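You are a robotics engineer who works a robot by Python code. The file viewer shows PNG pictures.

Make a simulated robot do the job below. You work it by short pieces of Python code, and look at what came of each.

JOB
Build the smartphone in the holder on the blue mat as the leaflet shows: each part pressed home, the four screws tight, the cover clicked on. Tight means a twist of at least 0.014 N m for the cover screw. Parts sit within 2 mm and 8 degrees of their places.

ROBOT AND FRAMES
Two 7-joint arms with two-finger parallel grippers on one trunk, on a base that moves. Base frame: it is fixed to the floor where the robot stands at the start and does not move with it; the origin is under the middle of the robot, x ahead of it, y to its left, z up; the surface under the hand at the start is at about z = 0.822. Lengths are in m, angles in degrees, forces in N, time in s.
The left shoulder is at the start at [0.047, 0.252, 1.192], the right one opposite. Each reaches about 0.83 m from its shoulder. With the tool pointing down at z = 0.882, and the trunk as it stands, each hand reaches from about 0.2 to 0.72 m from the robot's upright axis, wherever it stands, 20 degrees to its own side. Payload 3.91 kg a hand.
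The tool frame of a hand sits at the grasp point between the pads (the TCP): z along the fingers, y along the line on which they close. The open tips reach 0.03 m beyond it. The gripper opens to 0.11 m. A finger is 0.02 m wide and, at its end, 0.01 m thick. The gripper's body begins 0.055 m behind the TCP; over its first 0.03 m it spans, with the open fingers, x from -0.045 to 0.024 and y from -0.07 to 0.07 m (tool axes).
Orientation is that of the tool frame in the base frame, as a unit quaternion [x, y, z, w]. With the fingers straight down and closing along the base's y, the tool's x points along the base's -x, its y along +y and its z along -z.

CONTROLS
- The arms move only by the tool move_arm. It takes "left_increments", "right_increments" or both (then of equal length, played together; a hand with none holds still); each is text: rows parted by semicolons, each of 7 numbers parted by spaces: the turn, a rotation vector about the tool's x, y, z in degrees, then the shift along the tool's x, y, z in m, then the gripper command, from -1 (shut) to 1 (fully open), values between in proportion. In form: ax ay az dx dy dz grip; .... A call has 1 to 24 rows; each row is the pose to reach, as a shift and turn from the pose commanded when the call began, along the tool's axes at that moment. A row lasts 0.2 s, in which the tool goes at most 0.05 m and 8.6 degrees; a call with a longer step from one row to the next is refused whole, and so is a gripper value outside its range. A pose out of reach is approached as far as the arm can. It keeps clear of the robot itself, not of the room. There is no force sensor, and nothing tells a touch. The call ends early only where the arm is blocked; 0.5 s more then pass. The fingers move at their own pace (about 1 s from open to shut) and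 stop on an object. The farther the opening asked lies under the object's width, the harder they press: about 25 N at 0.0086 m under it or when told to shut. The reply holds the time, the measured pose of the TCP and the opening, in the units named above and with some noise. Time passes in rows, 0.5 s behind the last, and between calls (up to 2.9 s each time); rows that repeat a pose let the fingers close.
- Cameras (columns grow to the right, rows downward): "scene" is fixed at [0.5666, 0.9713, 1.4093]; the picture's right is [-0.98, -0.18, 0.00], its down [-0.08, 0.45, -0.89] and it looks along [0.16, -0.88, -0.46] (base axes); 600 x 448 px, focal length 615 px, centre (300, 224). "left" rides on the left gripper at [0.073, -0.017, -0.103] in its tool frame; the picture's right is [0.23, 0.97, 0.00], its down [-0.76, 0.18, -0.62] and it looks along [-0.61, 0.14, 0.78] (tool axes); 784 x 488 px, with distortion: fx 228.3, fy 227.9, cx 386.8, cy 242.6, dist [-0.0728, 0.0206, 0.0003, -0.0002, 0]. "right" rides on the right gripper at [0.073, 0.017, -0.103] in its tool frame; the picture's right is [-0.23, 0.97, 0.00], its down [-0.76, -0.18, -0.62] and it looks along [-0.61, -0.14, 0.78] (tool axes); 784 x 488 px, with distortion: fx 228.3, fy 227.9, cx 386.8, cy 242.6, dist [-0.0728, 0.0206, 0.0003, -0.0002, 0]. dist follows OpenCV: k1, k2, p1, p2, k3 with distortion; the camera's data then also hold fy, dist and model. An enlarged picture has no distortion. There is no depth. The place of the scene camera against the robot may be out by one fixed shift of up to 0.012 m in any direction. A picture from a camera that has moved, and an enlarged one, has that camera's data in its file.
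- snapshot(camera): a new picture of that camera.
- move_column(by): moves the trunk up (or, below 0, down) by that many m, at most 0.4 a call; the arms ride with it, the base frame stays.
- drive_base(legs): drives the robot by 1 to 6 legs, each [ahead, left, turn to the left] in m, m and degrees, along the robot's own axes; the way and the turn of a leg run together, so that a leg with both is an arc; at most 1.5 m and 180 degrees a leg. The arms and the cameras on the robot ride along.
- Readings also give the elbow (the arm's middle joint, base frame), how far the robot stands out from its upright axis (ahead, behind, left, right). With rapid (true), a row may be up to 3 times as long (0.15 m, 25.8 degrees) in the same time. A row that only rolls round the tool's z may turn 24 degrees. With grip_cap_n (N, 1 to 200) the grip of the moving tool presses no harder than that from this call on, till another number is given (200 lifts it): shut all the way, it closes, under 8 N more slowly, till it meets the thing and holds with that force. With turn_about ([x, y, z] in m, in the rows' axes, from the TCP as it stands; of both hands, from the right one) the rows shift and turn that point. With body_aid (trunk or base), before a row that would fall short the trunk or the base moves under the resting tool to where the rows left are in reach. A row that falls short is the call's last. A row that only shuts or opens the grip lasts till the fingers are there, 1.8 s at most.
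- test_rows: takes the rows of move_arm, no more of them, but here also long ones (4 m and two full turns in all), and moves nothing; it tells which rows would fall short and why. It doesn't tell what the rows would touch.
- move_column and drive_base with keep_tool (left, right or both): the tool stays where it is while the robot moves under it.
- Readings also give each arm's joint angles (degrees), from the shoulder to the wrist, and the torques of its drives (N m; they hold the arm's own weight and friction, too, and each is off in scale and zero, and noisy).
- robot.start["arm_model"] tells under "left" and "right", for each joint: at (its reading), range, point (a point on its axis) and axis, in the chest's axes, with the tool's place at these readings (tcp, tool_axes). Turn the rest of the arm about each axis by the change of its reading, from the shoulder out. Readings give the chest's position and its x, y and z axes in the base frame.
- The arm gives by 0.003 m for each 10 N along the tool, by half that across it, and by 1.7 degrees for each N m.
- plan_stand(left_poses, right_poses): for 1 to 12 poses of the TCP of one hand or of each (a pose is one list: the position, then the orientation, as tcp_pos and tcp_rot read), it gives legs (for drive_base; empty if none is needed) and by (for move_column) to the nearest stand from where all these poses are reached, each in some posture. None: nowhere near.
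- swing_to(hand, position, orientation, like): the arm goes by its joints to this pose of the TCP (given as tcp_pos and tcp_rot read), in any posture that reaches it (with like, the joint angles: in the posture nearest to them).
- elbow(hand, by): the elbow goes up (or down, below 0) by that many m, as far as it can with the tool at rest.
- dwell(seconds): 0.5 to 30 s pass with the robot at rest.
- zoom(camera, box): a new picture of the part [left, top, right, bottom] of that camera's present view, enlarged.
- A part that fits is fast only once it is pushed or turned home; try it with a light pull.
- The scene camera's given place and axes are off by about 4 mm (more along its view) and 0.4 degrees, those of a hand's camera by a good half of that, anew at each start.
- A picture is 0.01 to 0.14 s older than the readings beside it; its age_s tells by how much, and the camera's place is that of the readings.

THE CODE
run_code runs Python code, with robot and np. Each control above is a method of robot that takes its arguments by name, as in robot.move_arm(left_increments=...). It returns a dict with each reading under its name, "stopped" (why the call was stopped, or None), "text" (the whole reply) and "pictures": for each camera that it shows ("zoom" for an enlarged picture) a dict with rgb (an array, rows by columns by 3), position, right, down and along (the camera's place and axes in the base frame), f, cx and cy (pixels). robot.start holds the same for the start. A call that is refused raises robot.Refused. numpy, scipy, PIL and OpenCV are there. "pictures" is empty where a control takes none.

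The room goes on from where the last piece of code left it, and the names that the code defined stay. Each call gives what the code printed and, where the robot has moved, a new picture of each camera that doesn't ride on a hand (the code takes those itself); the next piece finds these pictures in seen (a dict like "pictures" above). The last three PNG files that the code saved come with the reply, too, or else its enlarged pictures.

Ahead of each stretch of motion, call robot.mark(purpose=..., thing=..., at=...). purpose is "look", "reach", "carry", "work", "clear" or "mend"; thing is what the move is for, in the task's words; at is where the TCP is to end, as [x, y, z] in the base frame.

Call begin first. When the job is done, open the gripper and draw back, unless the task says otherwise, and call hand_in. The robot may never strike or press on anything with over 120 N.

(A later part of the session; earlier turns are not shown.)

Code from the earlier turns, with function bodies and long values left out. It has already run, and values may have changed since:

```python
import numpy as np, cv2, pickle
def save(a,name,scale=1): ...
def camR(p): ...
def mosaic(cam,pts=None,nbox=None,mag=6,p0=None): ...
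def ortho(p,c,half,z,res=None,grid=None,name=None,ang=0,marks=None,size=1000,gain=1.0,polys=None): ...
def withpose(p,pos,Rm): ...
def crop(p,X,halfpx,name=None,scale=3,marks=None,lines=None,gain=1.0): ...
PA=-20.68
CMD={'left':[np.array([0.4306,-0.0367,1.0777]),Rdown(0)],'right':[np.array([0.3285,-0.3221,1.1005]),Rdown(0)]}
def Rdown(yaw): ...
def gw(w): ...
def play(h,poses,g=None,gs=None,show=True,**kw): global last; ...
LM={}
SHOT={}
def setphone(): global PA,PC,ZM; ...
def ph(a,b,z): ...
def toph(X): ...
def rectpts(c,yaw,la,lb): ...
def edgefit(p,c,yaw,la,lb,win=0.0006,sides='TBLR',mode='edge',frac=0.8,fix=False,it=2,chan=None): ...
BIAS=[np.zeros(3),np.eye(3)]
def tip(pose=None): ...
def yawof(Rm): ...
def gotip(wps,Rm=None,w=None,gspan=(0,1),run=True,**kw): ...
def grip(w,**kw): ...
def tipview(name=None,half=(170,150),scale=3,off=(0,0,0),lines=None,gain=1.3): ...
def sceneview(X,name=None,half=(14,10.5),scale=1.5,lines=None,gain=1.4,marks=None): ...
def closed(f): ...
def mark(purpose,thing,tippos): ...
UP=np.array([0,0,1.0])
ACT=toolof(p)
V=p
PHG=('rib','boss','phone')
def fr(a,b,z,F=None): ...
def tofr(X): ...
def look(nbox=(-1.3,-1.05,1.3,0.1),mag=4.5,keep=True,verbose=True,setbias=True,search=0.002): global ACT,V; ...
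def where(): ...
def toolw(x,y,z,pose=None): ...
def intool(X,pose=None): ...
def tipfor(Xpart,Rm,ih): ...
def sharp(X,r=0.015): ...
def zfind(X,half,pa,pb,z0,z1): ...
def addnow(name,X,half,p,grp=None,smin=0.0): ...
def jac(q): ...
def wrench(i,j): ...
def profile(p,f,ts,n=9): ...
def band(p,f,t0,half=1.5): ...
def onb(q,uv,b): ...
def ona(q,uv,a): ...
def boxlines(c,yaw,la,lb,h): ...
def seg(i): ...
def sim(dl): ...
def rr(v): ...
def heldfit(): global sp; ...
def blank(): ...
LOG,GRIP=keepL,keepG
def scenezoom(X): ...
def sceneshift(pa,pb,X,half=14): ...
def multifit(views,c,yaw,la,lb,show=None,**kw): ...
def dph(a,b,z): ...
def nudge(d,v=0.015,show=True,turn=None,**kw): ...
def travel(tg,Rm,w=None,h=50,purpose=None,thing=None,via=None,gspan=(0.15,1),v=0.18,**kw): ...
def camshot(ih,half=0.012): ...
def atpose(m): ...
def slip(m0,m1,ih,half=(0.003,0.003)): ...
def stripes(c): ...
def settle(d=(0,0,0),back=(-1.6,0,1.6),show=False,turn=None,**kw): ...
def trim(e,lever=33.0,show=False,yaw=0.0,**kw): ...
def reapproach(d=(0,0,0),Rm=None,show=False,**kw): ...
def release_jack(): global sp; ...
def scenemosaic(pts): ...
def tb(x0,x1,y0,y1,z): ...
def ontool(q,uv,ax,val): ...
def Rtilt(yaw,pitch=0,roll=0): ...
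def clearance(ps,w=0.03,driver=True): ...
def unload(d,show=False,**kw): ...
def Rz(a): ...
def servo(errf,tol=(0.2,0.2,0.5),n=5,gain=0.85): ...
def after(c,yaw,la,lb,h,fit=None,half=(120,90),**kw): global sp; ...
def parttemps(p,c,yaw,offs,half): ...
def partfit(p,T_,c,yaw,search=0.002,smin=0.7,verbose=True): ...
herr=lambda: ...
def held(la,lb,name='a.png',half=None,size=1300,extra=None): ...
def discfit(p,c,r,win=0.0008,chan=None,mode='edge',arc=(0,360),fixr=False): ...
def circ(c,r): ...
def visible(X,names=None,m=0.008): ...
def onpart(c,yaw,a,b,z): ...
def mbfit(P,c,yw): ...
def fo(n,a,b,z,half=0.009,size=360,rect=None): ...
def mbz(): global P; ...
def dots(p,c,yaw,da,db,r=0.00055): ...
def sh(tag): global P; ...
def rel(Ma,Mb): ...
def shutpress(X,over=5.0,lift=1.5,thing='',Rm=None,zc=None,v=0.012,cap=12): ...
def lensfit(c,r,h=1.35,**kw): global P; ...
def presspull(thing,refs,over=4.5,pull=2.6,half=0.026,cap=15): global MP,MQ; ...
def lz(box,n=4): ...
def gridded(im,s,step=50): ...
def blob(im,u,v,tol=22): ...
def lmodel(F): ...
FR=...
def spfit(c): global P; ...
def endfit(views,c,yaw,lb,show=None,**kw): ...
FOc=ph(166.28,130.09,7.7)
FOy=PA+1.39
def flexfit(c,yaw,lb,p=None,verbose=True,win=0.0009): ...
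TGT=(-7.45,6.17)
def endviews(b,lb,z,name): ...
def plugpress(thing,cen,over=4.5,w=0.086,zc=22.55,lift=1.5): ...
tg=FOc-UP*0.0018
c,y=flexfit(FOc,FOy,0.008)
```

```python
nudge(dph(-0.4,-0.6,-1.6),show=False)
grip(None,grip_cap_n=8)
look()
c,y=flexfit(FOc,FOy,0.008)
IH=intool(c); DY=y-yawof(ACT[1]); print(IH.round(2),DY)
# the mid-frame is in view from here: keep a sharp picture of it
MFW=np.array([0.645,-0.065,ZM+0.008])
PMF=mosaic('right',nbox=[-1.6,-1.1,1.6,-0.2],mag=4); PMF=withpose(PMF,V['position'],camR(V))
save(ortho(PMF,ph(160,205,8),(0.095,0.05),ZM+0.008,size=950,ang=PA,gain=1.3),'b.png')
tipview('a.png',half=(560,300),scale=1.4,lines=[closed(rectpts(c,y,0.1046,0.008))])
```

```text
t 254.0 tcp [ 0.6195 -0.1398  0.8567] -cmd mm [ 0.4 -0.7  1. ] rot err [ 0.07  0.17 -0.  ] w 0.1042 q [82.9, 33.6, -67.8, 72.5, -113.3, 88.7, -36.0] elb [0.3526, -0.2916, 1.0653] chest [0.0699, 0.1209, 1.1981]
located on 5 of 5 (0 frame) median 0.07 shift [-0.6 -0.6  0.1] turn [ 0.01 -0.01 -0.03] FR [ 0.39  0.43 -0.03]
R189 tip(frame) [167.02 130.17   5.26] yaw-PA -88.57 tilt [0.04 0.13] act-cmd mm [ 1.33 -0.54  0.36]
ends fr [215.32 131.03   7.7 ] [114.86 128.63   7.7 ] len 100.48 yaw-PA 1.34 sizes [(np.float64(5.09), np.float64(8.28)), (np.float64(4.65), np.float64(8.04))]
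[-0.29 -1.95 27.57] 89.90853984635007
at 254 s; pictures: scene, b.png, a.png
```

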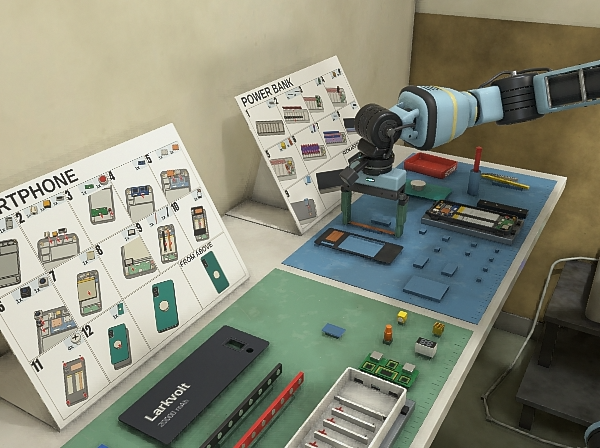

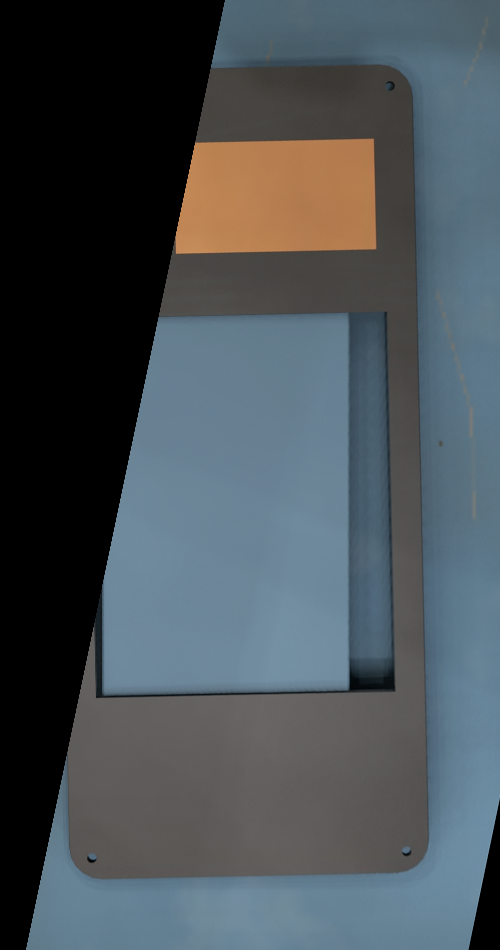

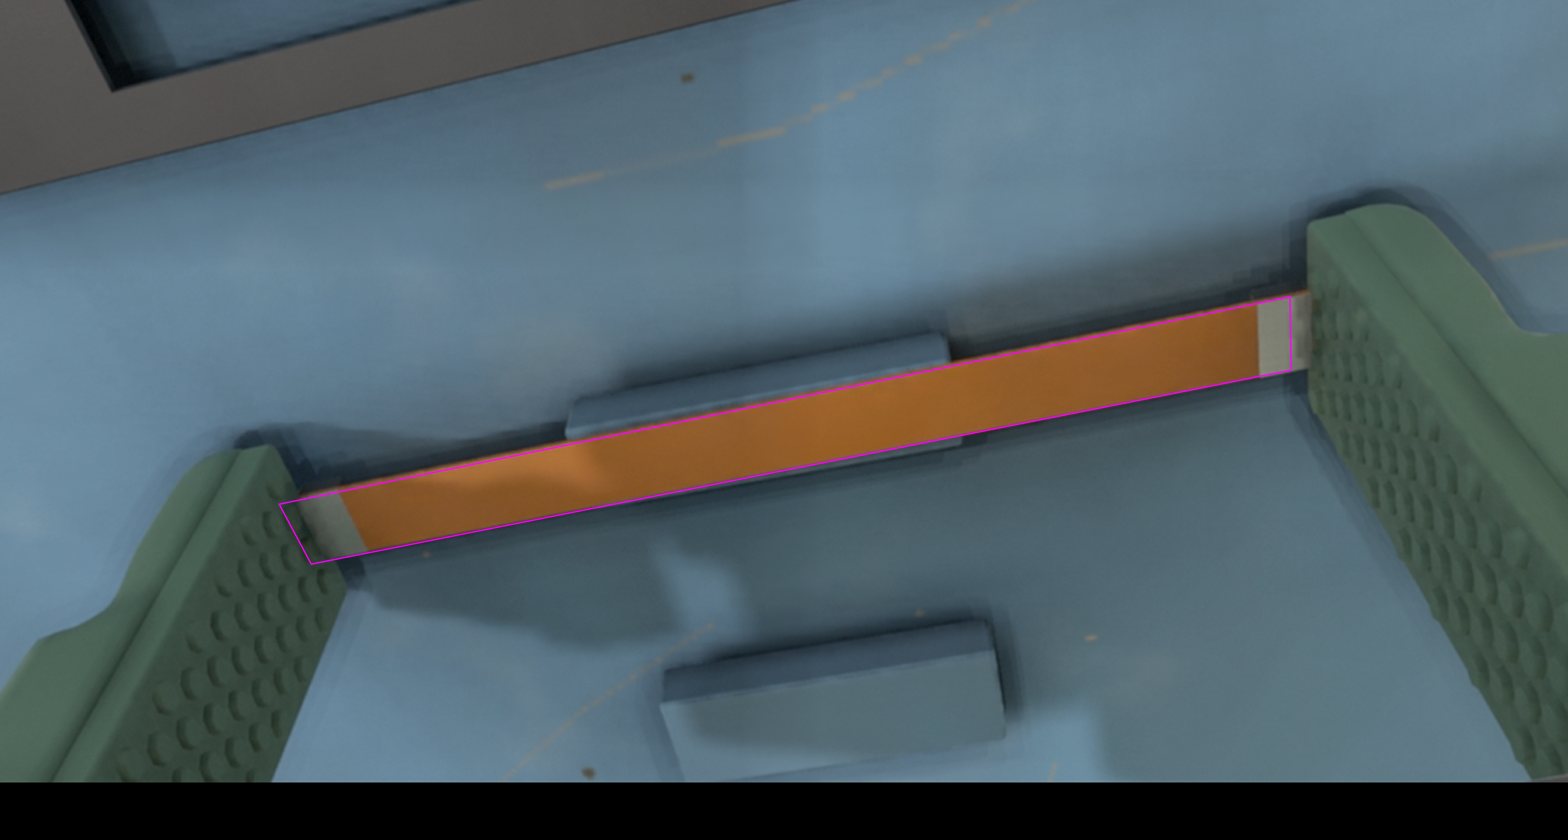

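```python
c,y=flexfit(toolw(-0.3,-0.1,27.57),FOy,0.008,win=0.0006)
IH=intool(c); DY=y-yawof(ACT[1]); print(IH.round(2),DY)
TGT=(-7.3,-17.87); ZT=25.8
Rm=Rdown(PA+FR[2]-DY)
tg=tipfor(fr(*TGT,ZT+0.6),Rm,IH)
BIAS[0]=np.array([1.6,0.2,-0.6])/1000
travel(tg,Rm,h=42,purpose='carry',thing='orange flex cable')
look()
c,y=flexfit(toolw(*IH),yawof(ACT[1])+DY,0.008,win=0.0006)
print(intool(c).round(2),herr())
tipview('a.png',half=(560,300),scale=1.4,lines=[closed(rectpts(c,y,0.1046,0.008)),closed(rectpts(fr(42.5,-17.87,18.8),PA,0.004,0.008)),closed(rectpts(fr(-57.3,-17.7,18.8),PA,0.004,0.008))])
cb,yb=flexfit(fr(-7.2,6.1,21.8),PA,0.012)
```

```text
ends fr [216.83 131.03   7.69] [117.07 128.91   7.69] len 99.78 yaw-PA 1.18 sizes [(np.float64(5.03), np.float64(8.28)), (np.float64(4.98), np.float64(8.25))]
[-0.2  -0.09 27.57] 89.75270641415598
t 256.6 tcp [ 0.4031 -0.2165  0.8757] -cmd mm [-0.4 -0.2  0.3] rot err [-0.2   0.35  0.13] w 0.1041 q [66.4, 71.4, -64.4, 125.0, -110.4, 84.0, -18.1] elb [0.1935, -0.4376, 1.1099] chest [0.07, 0.1209, 1.1981]
located on 10 of 12 (3 frame) median 0.07 shift [-0.3  0.8 -0.6] turn [ 0.02 -0.05 -0.05] FR [ 0.38  0.44 -0.06]
R190 tip(frame) [ -8.73 -18.9   24.78] yaw-PA -89.52 tilt [-0.09  0.13] act-cmd mm [-0.2  -0.35  0.21]
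ends fr [ 41.09 -18.86  27.21] [-58.71 -19.26  27.21] len 99.79 yaw-PA 0.17 sizes [(np.float64(5.04), np.float64(8.24)), (np.float64(4.97), np.float64(8.22))]
[-0.17 -0.08 27.57] [ 1.5129  1.2259 -1.4081]
ends fr [42.67  5.92 21.8 ] [-57.16   5.87  21.8 ] len 99.84 yaw-PA -0.03 sizes [(np.float64(5.09), np.float64(12.12)), (np.float64(5.11), np.float64(12.17))]
at 257 s; pictures: scene, a.png
```

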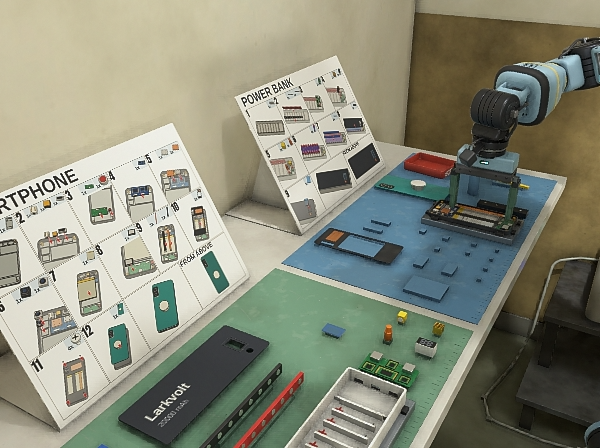

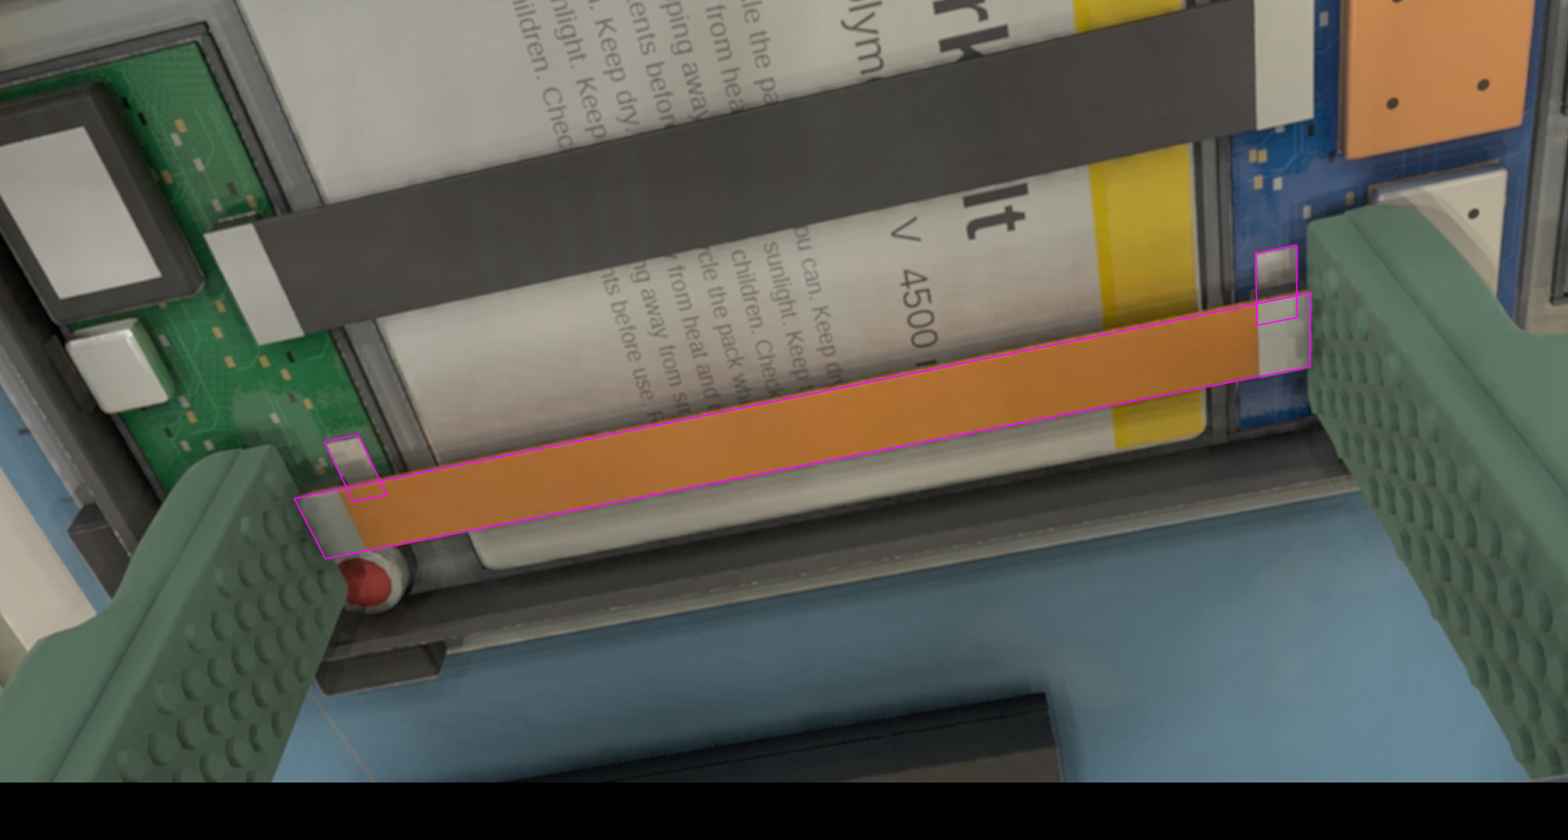

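```python
IH=intool(c); TGT=(-7.25,-18.0); ZT=25.7
e=herr(); nudge(dph(*(e*np.array([0.8,0.8,0.9]))),turn=Rz(-0.2),show=False)
look(); e=herr(); print(e, yawof(ACT[1])+DY-PA-FR[2]); blank()
```

```text
located on 12 of 13 (3 frame) median 0.03 shift [-0.3 -1.2  0.1] turn [-0.01  0.04  0.02] FR [ 0.38  0.43 -0.04]
R191 tip(frame) [ -6.9  -17.97  23.21] yaw-PA -89.52 tilt [-0.12  0.15] act-cmd mm [ 0.39 -0.47  0.  ]
[-0.2776  0.1305  0.0545] 0.27054996333871123
at 257 s; pictures: scene, none.png
```

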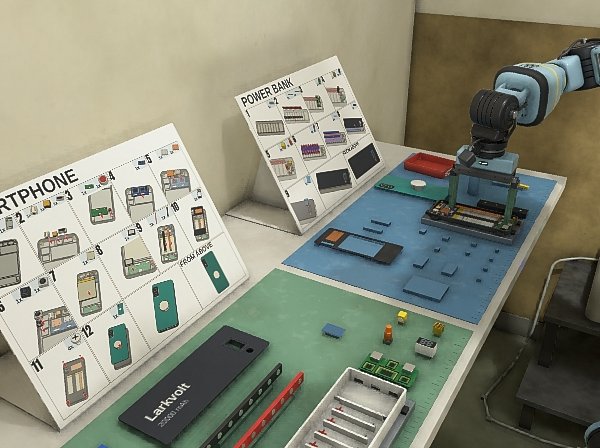

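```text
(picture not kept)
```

```python
grip(0.11)
look()
c,y=flexfit(fr(*TGT,23.1),PA,0.008)
endviews(-18.0,0.008,21.7,'b.png')
tipview('a.png',half=(560,300),scale=1.4,lines=[closed(rectpts(fr(*TGT,21.7),PA+FR[2],0.1048,0.008))])
```

```text
t 257.8 tcp [ 0.4056 -0.2174  0.8741] -cmd mm [ 0.6 -1.5  0.1] rot err [-0.04 -0.09 -0.08] w 0.1101 q [66.3, 71.1, -64.4, 124.7, -110.8, 83.7, -17.8] elb [0.1939, -0.4368, 1.1079] chest [0.07, 0.1209, 1.1981]
located on 12 of 13 (3 frame) median 0.04 shift [-0.9 -0.   0.5] turn [ 0.04  0.03 -0.04] FR [ 0.37  0.44 -0.04]
R192 tip(frame) [ -6.98 -17.99  23.13] yaw-PA -89.90 tilt [-0.08 -0.14] act-cmd mm [ 0.15 -0.47 -0.09]
ends fr [ 42.8  -17.93  23.1 ] [-57.02 -18.17  23.1 ] len 99.82 yaw-PA 0.10 sizes [(np.float64(5.08), np.float64(8.19)), (np.float64(5.13), np.float64(8.26))]
at 258 s; pictures: scene, b.png, a.png
```

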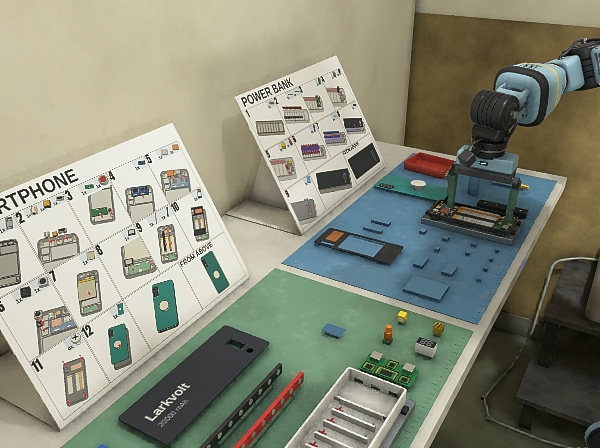

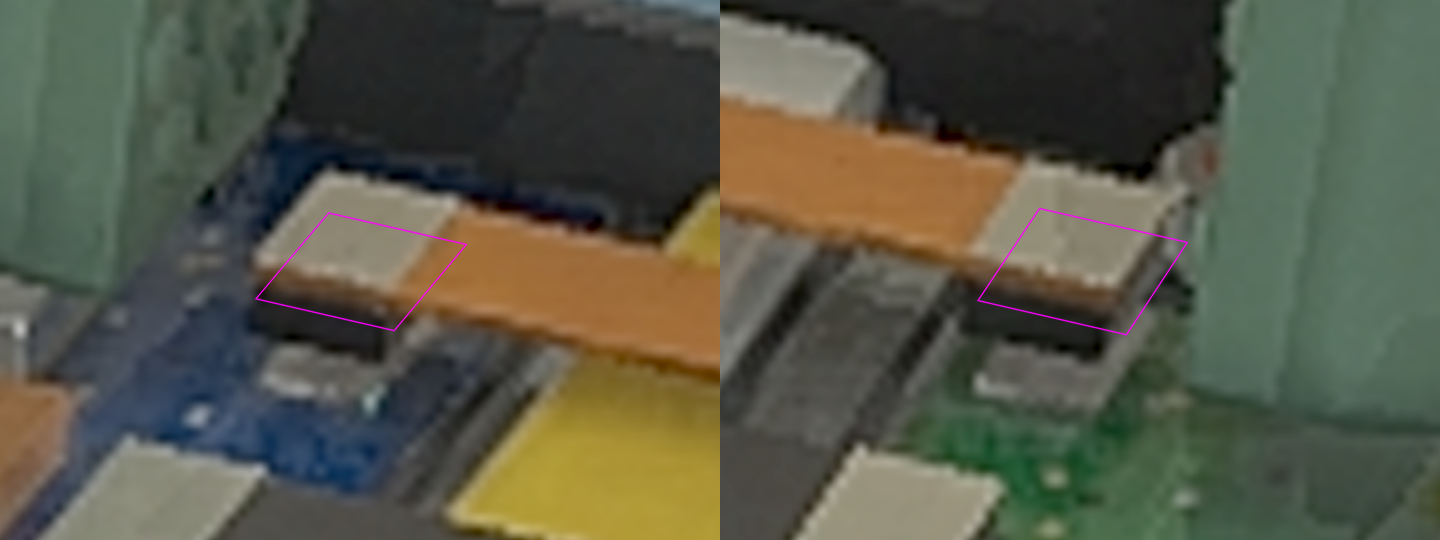

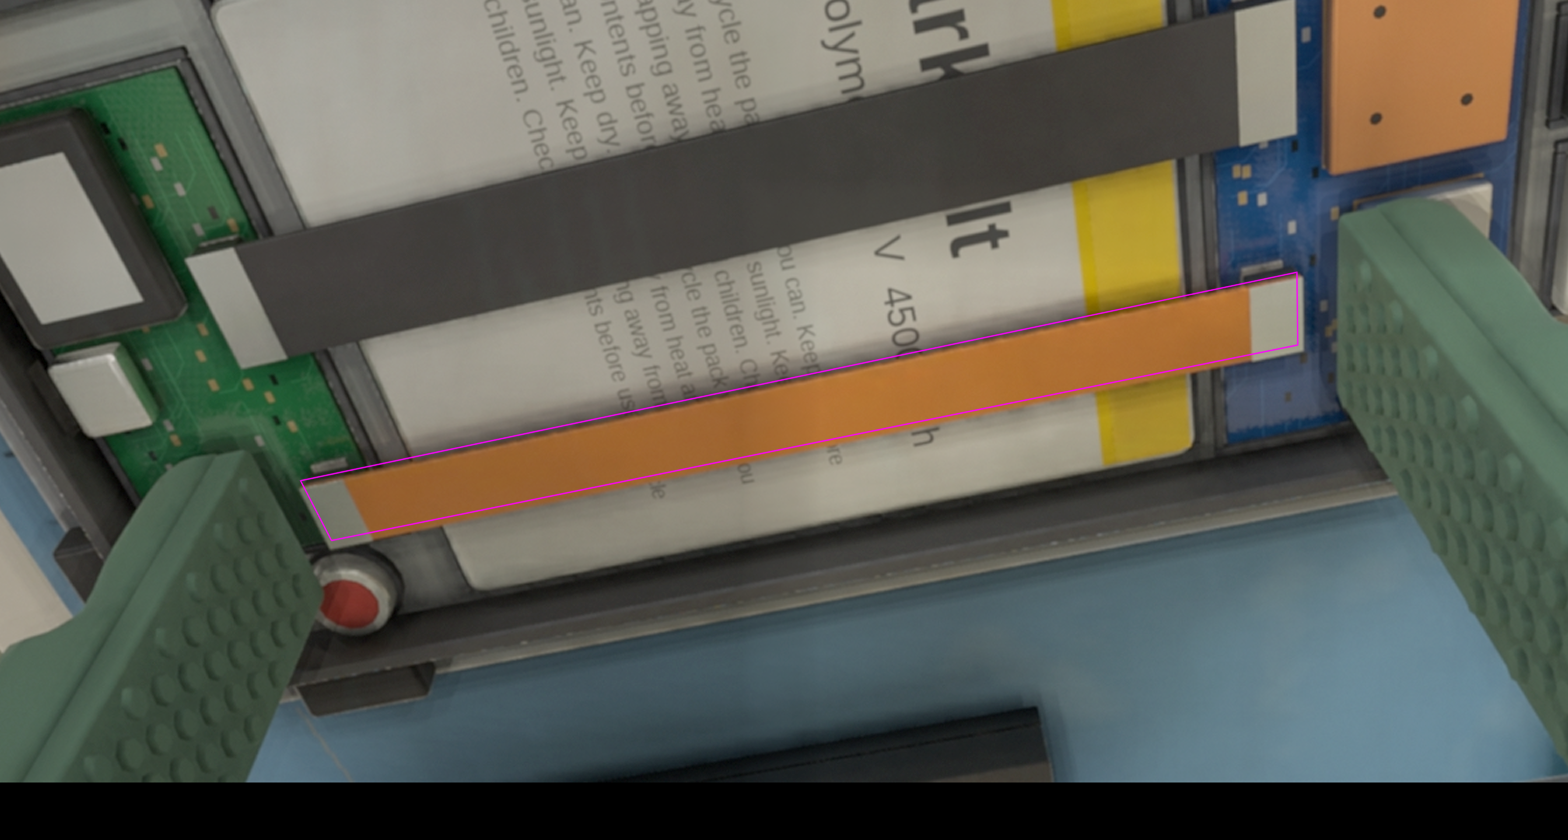

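```python
plugpress('orange flex cable',(-7.15,-18.0),lift=2.3)
endviews(-18.0,0.008,21.7,'b.png')
# mid-frame from the stored views
ims=[ortho(p_,ph(160,205,8),(0.095,0.05),ZM+0.008,size=900,ang=PA,gain=1.4) for p_ in [SHOT['S0']['p'],SHOT['L0']['p'],SHOT['R1']['p'],PMF]]
save(np.hstack(ims),'a.png')
```

```text
w 0.0863
t 261.1 tcp [ 0.4049 -0.2165  0.8743] -cmd mm [ 0.  -0.6  5.4] rot err [-0.13 -0.16 -0.08] w 0.0863 q [66.0, 71.1, -64.3, 124.6, -110.9, 83.6, -17.9] elb [0.1924, -0.4386, 1.1083] chest [0.0674, 0.1207, 1.1989]
located on 13 of 14 (4 frame) median 0.04 shift [-0.8  0.1  0.5] turn [-0.    0.05 -0.04] FR [ 0.38  0.46 -0.04]
R193 tip(frame) [ -7.1 -18.   22.7] yaw-PA -89.90 tilt [-0.14 -0.24] act-cmd mm [ 0.08 -0.42  4.56]
wrench [  2.9618   0.8043 -15.0826]
at 261 s; pictures: scene, b.png, a.png
```

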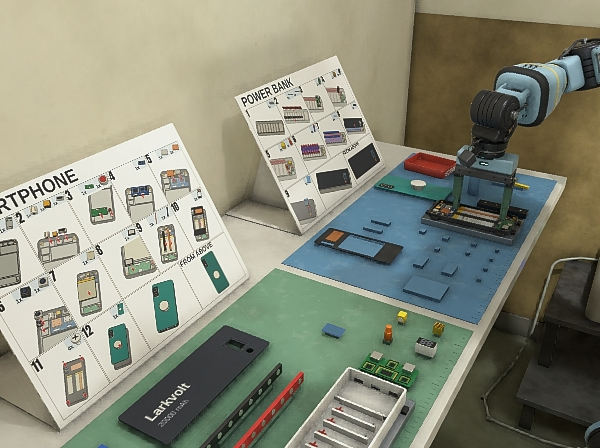

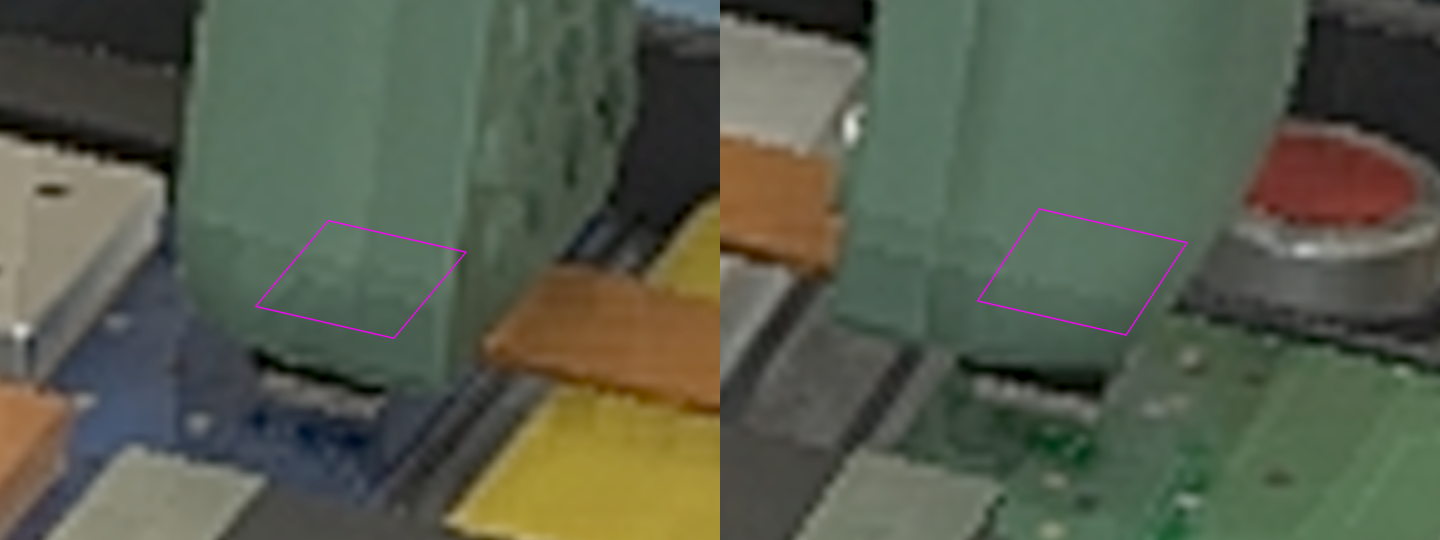

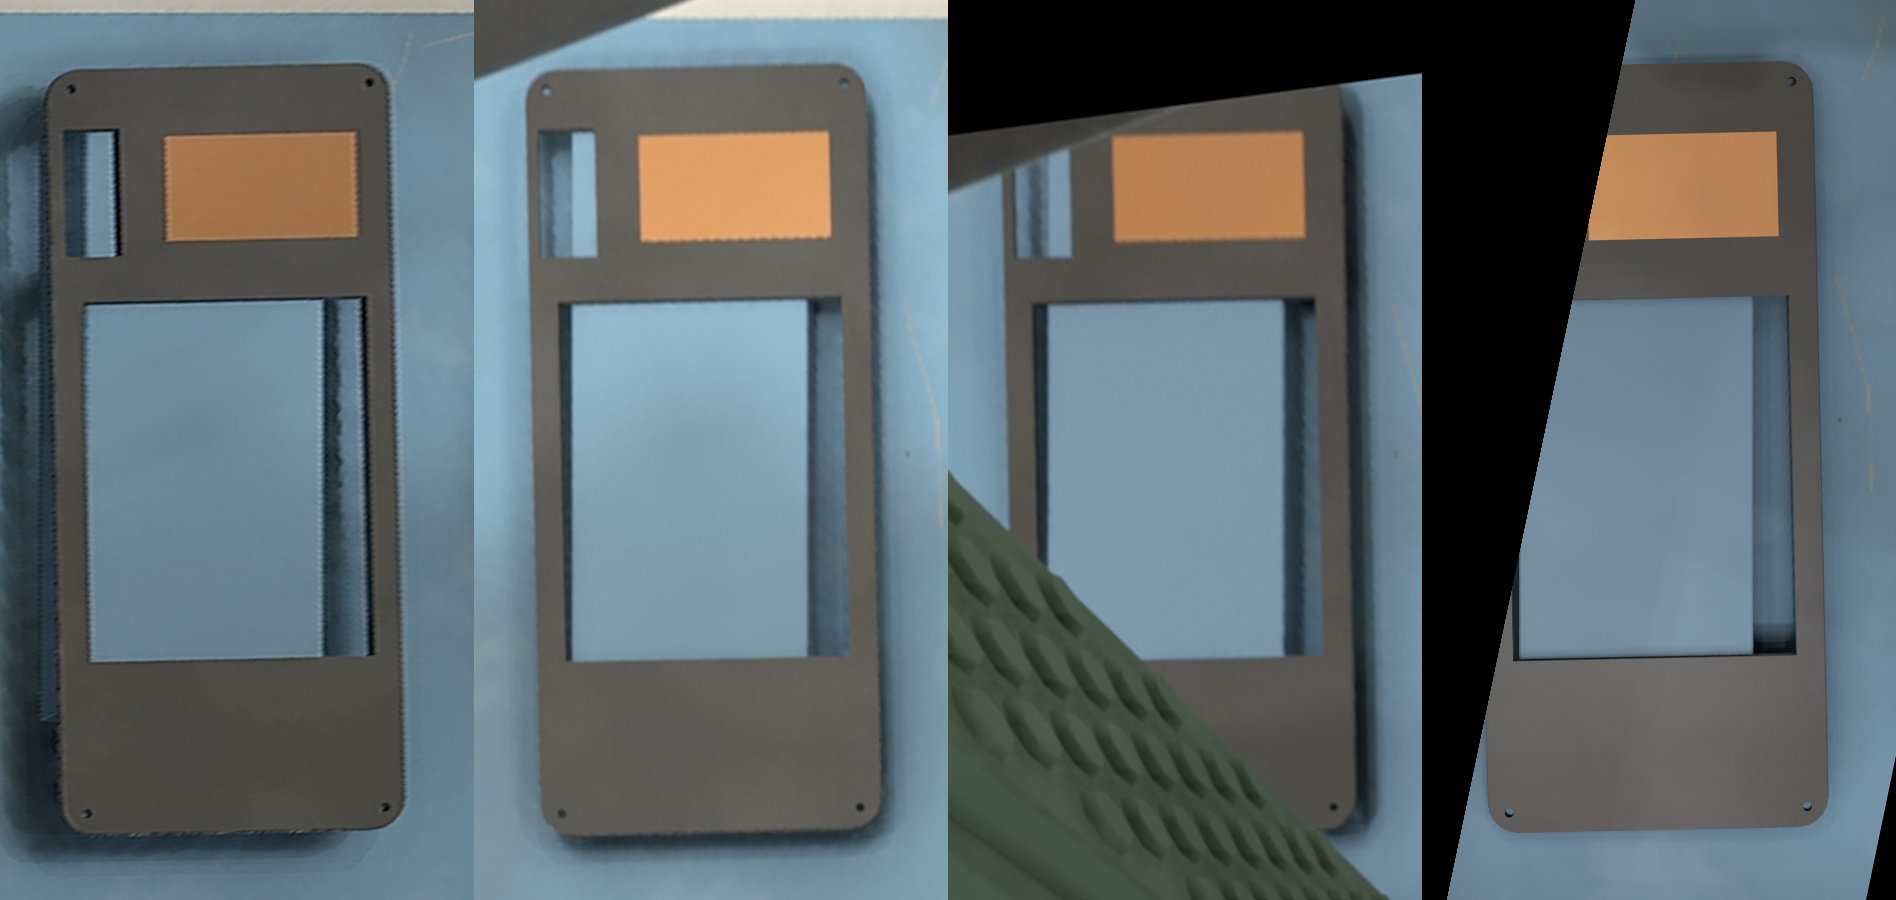

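```python
S0p,L0p,R1p_=SHOT['S0']['p'],SHOT['L0']['p'],SHOT['R1']['p']
def px2p(u,v,k): return ph(160+(450-v)*0.19/0.9,205+(237-(u-474*k))*0.19/0.9,7.8)
H0=dict(TL=px2p(546,91,1),TR=px2p(843,81,1),BL=px2p(561,813,1),BR=px2p(860,807,1))
print({k:toph(v).round(1) for k,v in H0.items()})
# copper patch, window
cp=multifit([S0p,L0p,R1p_],px2p(735,186,1),PA+1.2,0.0223,0.040,win=0.0009)
wn=multifit([L0p,PMF],px2p(704,479,1),PA+1.2,0.0757,0.060,win=0.0009,sides='TBR',fix=True)
ims=[]
for k in ('TR','BL','BR'):
    f=discfit(PMF,H0[k],0.001,win=0.0009); print(k,f)
    ims.append(ortho(PMF,H0[k],0.008,ZM+0.0078,size=400,ang=PA,gain=1.4))
save(np.hstack(ims),'a.png')
X=px2p(540,820,1)
a=sceneview(H0['BL'],None,half=(7,5),scale=2.2,gain=1.8,marks=[H0['BL']])['vis']; b=sceneview(H0['TL']-dph(12,0,0),None,half=(7,5),scale=2.2,gain=1.8,marks=[H0['TL']])['vis']
save(np.hstack([a,b]),'b.png')
```

```text
{'TL': array([235.8, 239.8,   7.8]), 'TR': array([237.9, 177.1,   7.8]), 'BL': array([ 83.4, 236.7,   7.8]), 'BR': array([ 84.6, 173.5,   7.8])}
ph [215.7  200.08   8.  ] yaw-PA [1.3  1.3  1.32] size 22.27 x 40.16 miss [0.02 0.03 0.04]
ph [153.9  206.75   7.73] yaw-PA [1.34 1.36] size 75.70 x 60.00 miss [0.07 0.07]
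TR (array([ 0.7028, -0.121 ,  0.8286]), np.float64(0.0009348308767567749), np.float64(0.015993696586065476))
BL (array([ 0.5795, -0.0106,  0.8286]), np.float64(0.0006867537016718493), np.float64(0.065674222968627))
BR (array([ 0.5585, -0.0699,  0.8286]), np.float64(0.000712779136204533), np.float64(0.040245733264759734))
at 261 s; pictures: a.png, b.png
```

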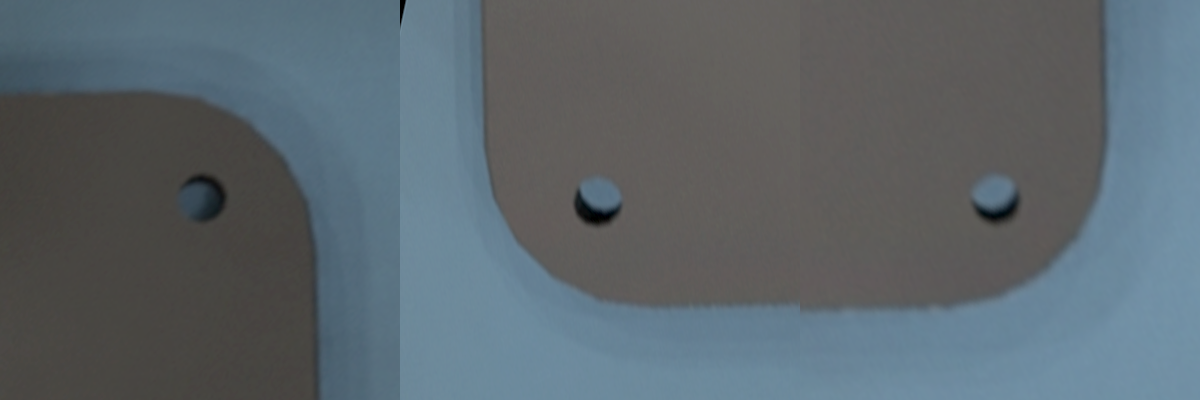

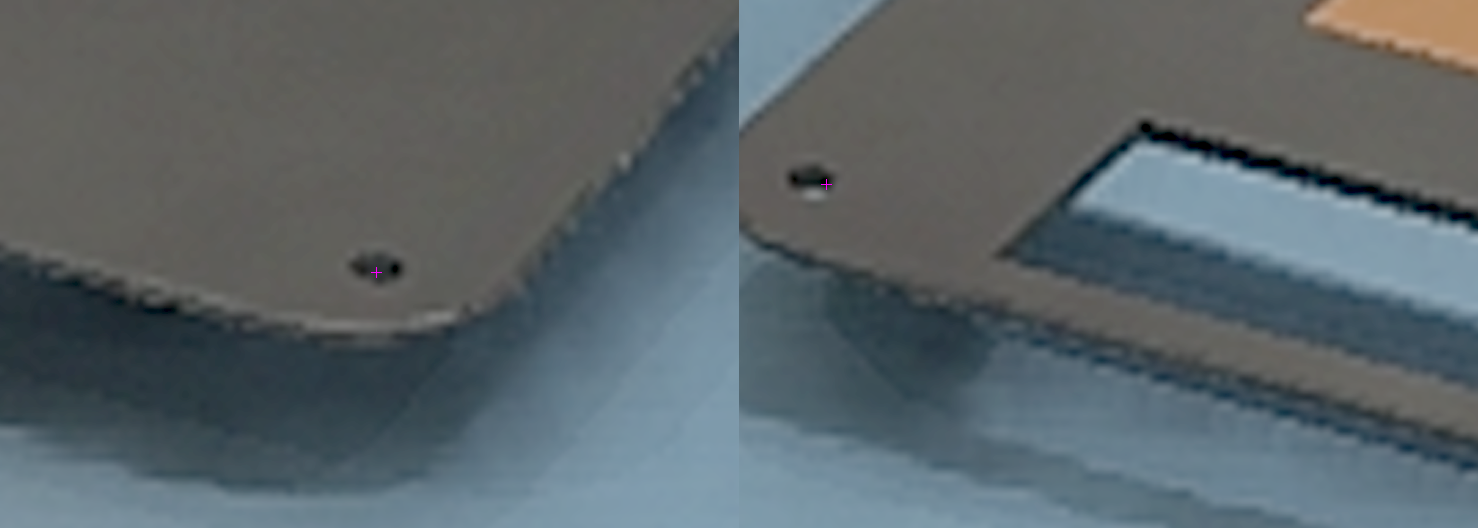

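```python
im=ortho(V,fr(0,0,21.1),(0.088,0.045),ZM+0.0211,size=1000,ang=PA,gain=1.2,grid=0.01); save(im,'a.png')
print({k:(toph(l['X']).round(1).tolist(),l['grp']) for k,l in LM.items() if l['on'] and l['grp'] in PHG})
print(list(V['allobs']))
```

```text
{'bTL': ([76.1, 31.6, 22.4], 'boss'), 'bTR': ([76.7, -31.7, 22.4], 'boss'), 'bBL': ([-76.2, 31.6, 22.4], 'boss'), 'bBR': ([-76.5, -31.5, 22.4], 'boss'), 'rib0': ([68.6, 7.1, 17.4], 'rib'), 'rib1': ([70.1, -7.3, 17.4], 'rib'), 'rib2': ([70.8, -26.1, 17.4], 'rib'), 'rib3': ([68.6, 19.1, 17.4], 'rib'), 'rib4': ([53.2, 20.6, 17.4], 'rib'), 'rib5': ([37.7, 19.1, 17.4], 'rib'), 'rib6': ([-48.5, 27.1, 17.4], 'rib'), 'rib7': ([-49.0, -22.0, 17.4], 'rib'), 'rib8': ([-62.1, -29.5, 17.4], 'rib'), 'ribb0': ([39.3, 21.3, 17.4], 'rib'), 'ribb1': ([38.0, 33.7, 17.4], 'rib'), 'ribb2': ([53.0, 34.0, 17.4], 'rib'), 'ribb3': ([68.5, 33.0, 17.4], 'rib'), 'ribb4': ([37.0, -33.5, 17.4], 'rib'), 'ribb5': ([67.5, -33.5, 17.4], 'rib'), 'w1': ([42.5, 6.1, 18.8], 'phone'), 'mbdots': ([42.0, -4.0, 18.2], 'phone'), 'camBlens': ([45.6, 27.6, 23.1], 'phone'), 'gdots': ([-60.5, 19.0, 18.2], 'phone')}
['bTL', 'bTR', 'bBL', 'm13', 'm14', 'm15', 'm16', 'm34', 'm43', 'm69', 'm75', 'm83', 'r50', 'camBlens']
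at 261 s; pictures: a.png
```

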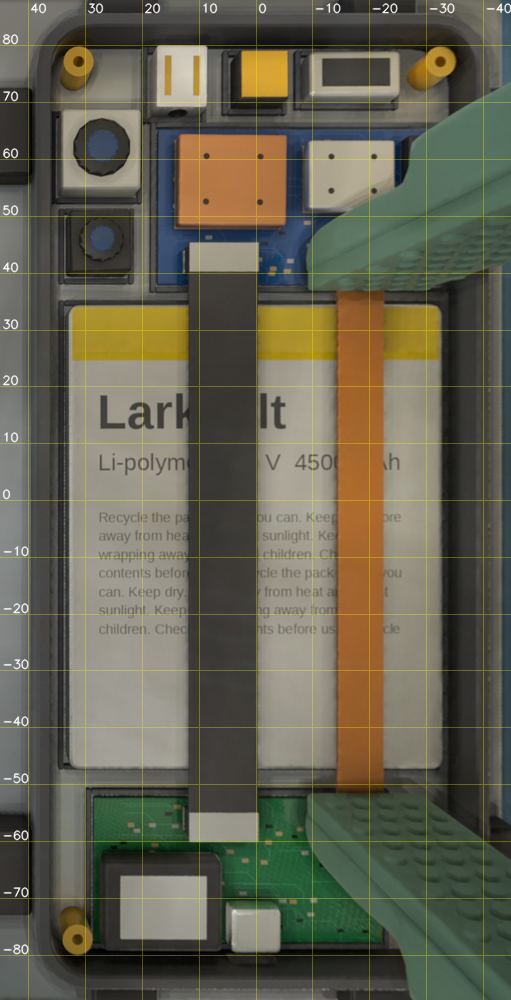

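```python
for nm,a,b,h_ in [('txL',15.5,23.5,0.005),('txLi',6.5,23.0,0.004),('txV',6.5,-7.0,0.004),('txch',-20,23.5,0.004),('txRe',-4,23.5,0.004)]:
    addnow(nm,fr(a,b,21.1),h_,V,grp='phone',smin=0.85)
hc=(H0['TL']+H0['TR']+H0['BL']+H0['BR'])/4
MFc=hc.copy(); MFy=PA+1.32; MFc[2]=ZM+0.0078
print(toph(MFc))
tg=MFc+UP*0.003
mark('reach','mid-frame',tg)
unload(0.0045)
BIAS[0]=np.array([0.3,0.3,0.0])/1000
travel(tg,Rdown(MFy),w=0.082,h=42,gspan=(0.3,1))
look()
endviews(-18.0,0.008,21.7,'b.png')
save(crop(V,MFc,(650,420),None,scale=1.1,gain=1.4,lines=[closed(rectpts(MFc,MFy,0.1616,0.0719))])['vis'],'a.png')
```

```text
[160.4222 206.7944   7.8   ]
t 265.8 tcp [ 0.6395 -0.0648  0.8608] -cmd mm [-1.   1.2 -0.8] rot err [-0.11  0.24 -0.02] w 0.0823 q [89.2, 23.7, -75.7, 64.8, -109.8, 86.3, -121.2] elb [0.3883, -0.2359, 1.0833] chest [0.0691, 0.12, 1.1984]
located on 5 of 5 (0 frame) median 0.05 shift [-0.4 -1.1 -0.1] turn [ 0.12 -0.05 -0.02] FR [ 0.38  0.46 -0.04]
R194 tip(frame) [159.34 205.99  10.68] yaw-PA 1.28 tilt [ 0.13 -0.02] act-cmd mm [-0.39 -0.01 -0.12]
at 266 s; pictures: scene, b.png, a.png
```

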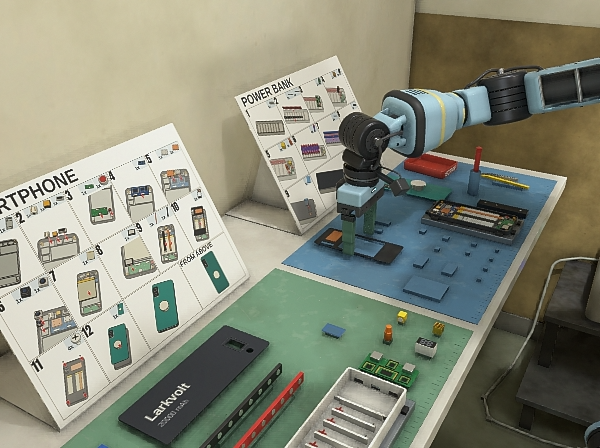

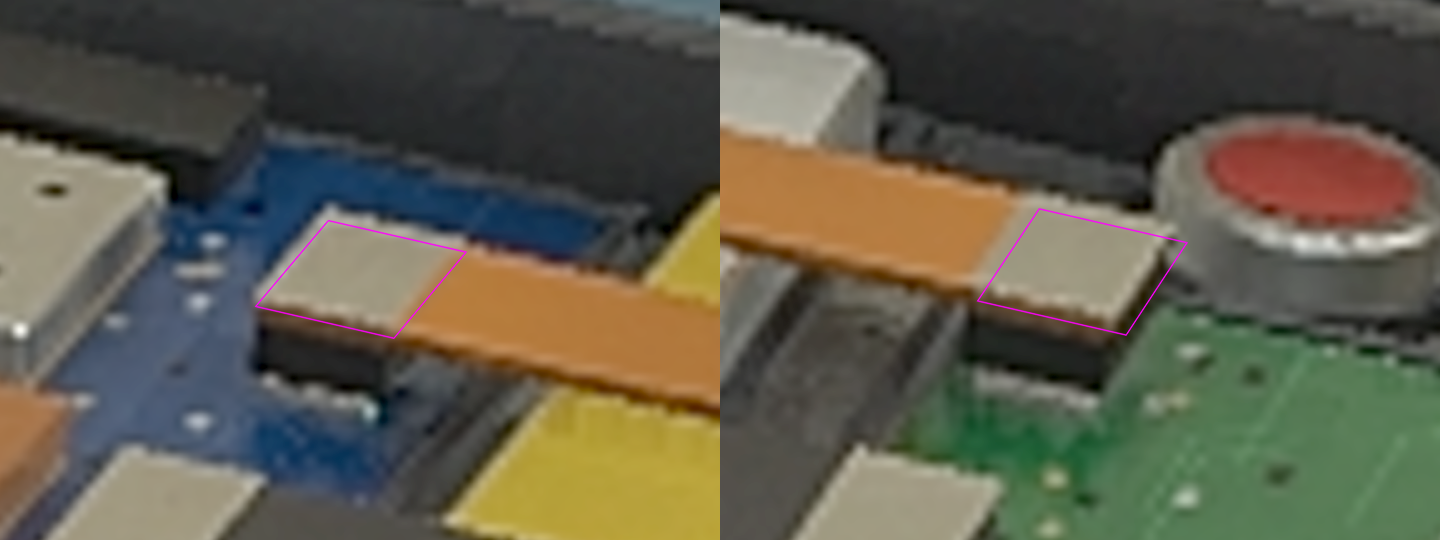

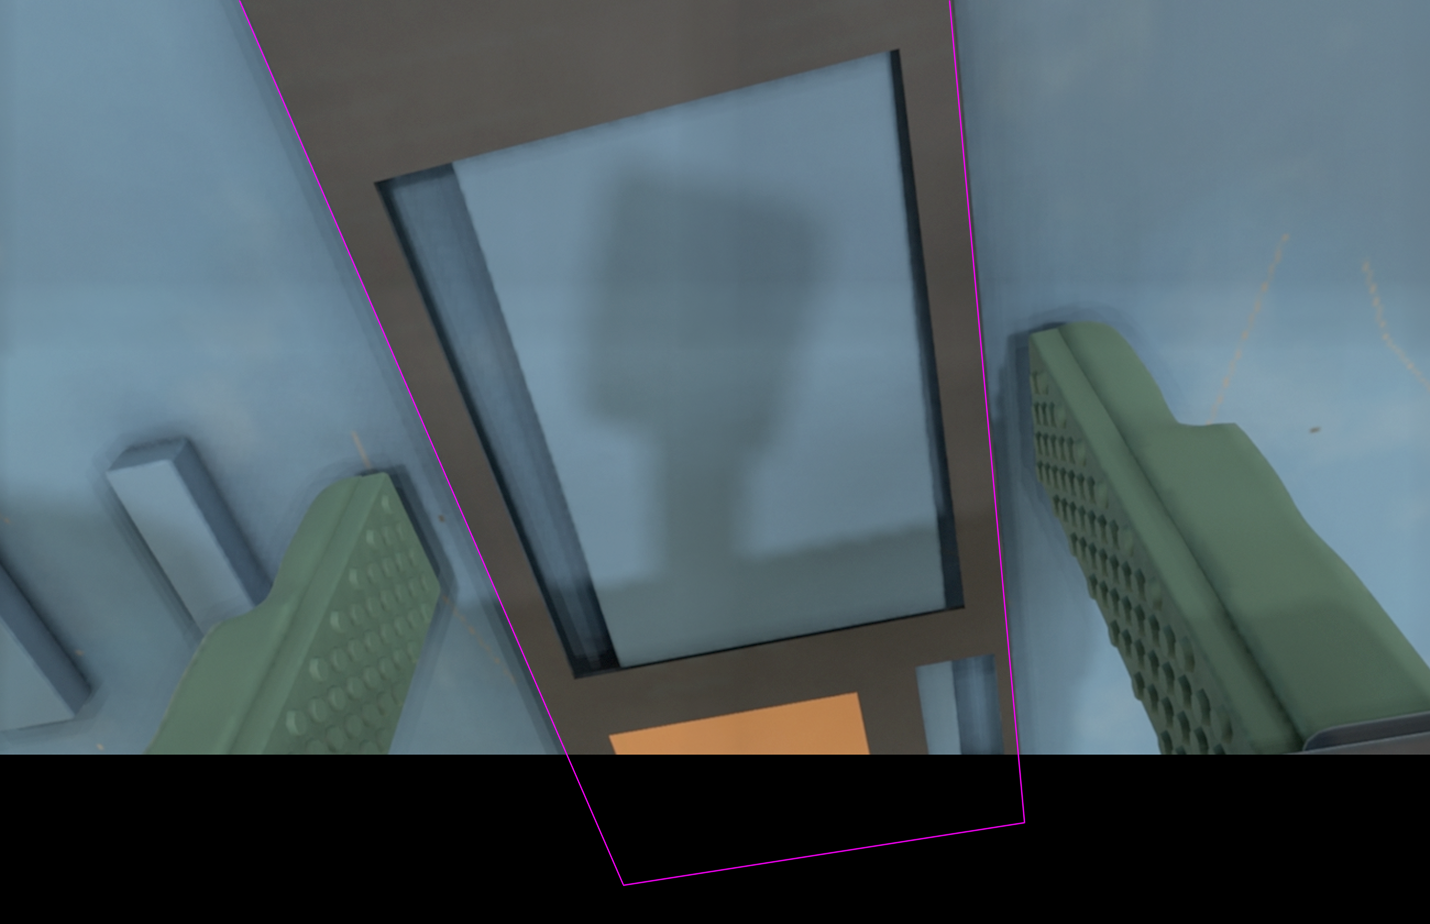

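```python
NB=(-1.3,-1.1,1.3,0.42)
def wide():
    m=mosaic('right',nbox=list(NB),mag=5); return withpose(m,V['position'],camR(V))
Wd=wide()
f=edgefit(Wd,MFc,MFy,0.1616,0.0719,win=0.0008); print(toph(f[0]).round(2),f[1]-PA,f[2:],)
f2=edgefit(PMF,MFc,MFy,0.1616,0.0719,win=0.0008,sides='BR',fix=True); print(toph(f2[0]).round(2),f2[1]-PA,f2[2:],)
save(ortho(Wd,MFc,(0.088,0.045),MFc[2],size=1000,ang=MFy,gain=1.4,polys=[rectpts(*f[:4])]),'a.png')
```

```text
[160.39 207.05   7.8 ] 1.2959763755284506 (np.float64(0.16173176892661742), np.float64(0.07230167002096917), np.float64(0.013460697527018645))
[160.47 206.77   7.8 ] 1.2515830347590153 (np.float64(0.16159999999902047), np.float64(0.0719000000005127), np.float64(0.004716382883459408))
at 266 s; pictures: a.png
```

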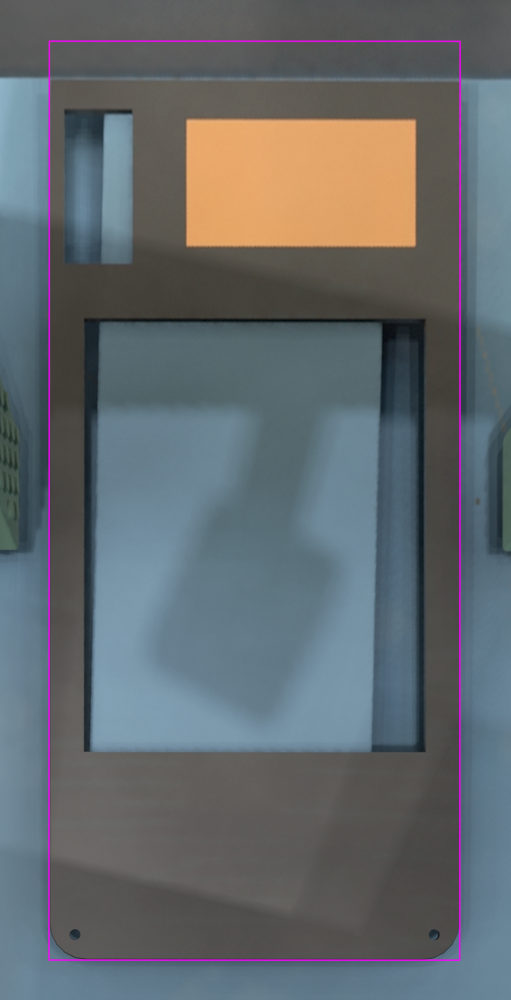

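```python
tg=MFc+dph(0.5,0,-1.7)
gotip([tg],Rdown(MFy-0.03),v=0.03,acc=0.08,w=0.078)
look(); print(intool(MFc).round(2)); blank()
```

```text
t 267.1 tcp [ 0.6411 -0.0661  0.8564] -cmd mm [-0.5 -0.2 -0.6] rot err [ 0.02  0.22 -0.04] w 0.0789 q [89.0, 23.4, -75.9, 63.9, -110.0, 85.8, -121.6] elb [0.3851, -0.235, 1.0775] chest [0.0691, 0.1199, 1.1985]
located on 3 of 3 (0 frame) median 0.04 shift [-0.9  0.1  0. ] turn [0.06 0.04 0.06] FR [ 0.38  0.46 -0.04]
R195 tip(frame) [160.3  206.47   5.94] yaw-PA 1.26 tilt [0.12 0.13] act-cmd mm [-0.39 -0.03 -0.28]
[ 0.42 -0.01 28.14]
at 267 s; pictures: scene, none.png
```

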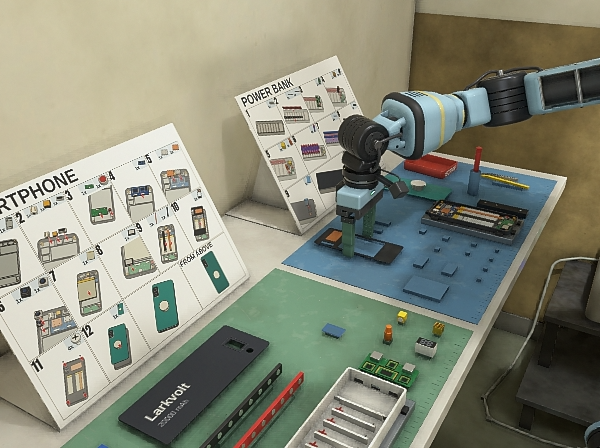

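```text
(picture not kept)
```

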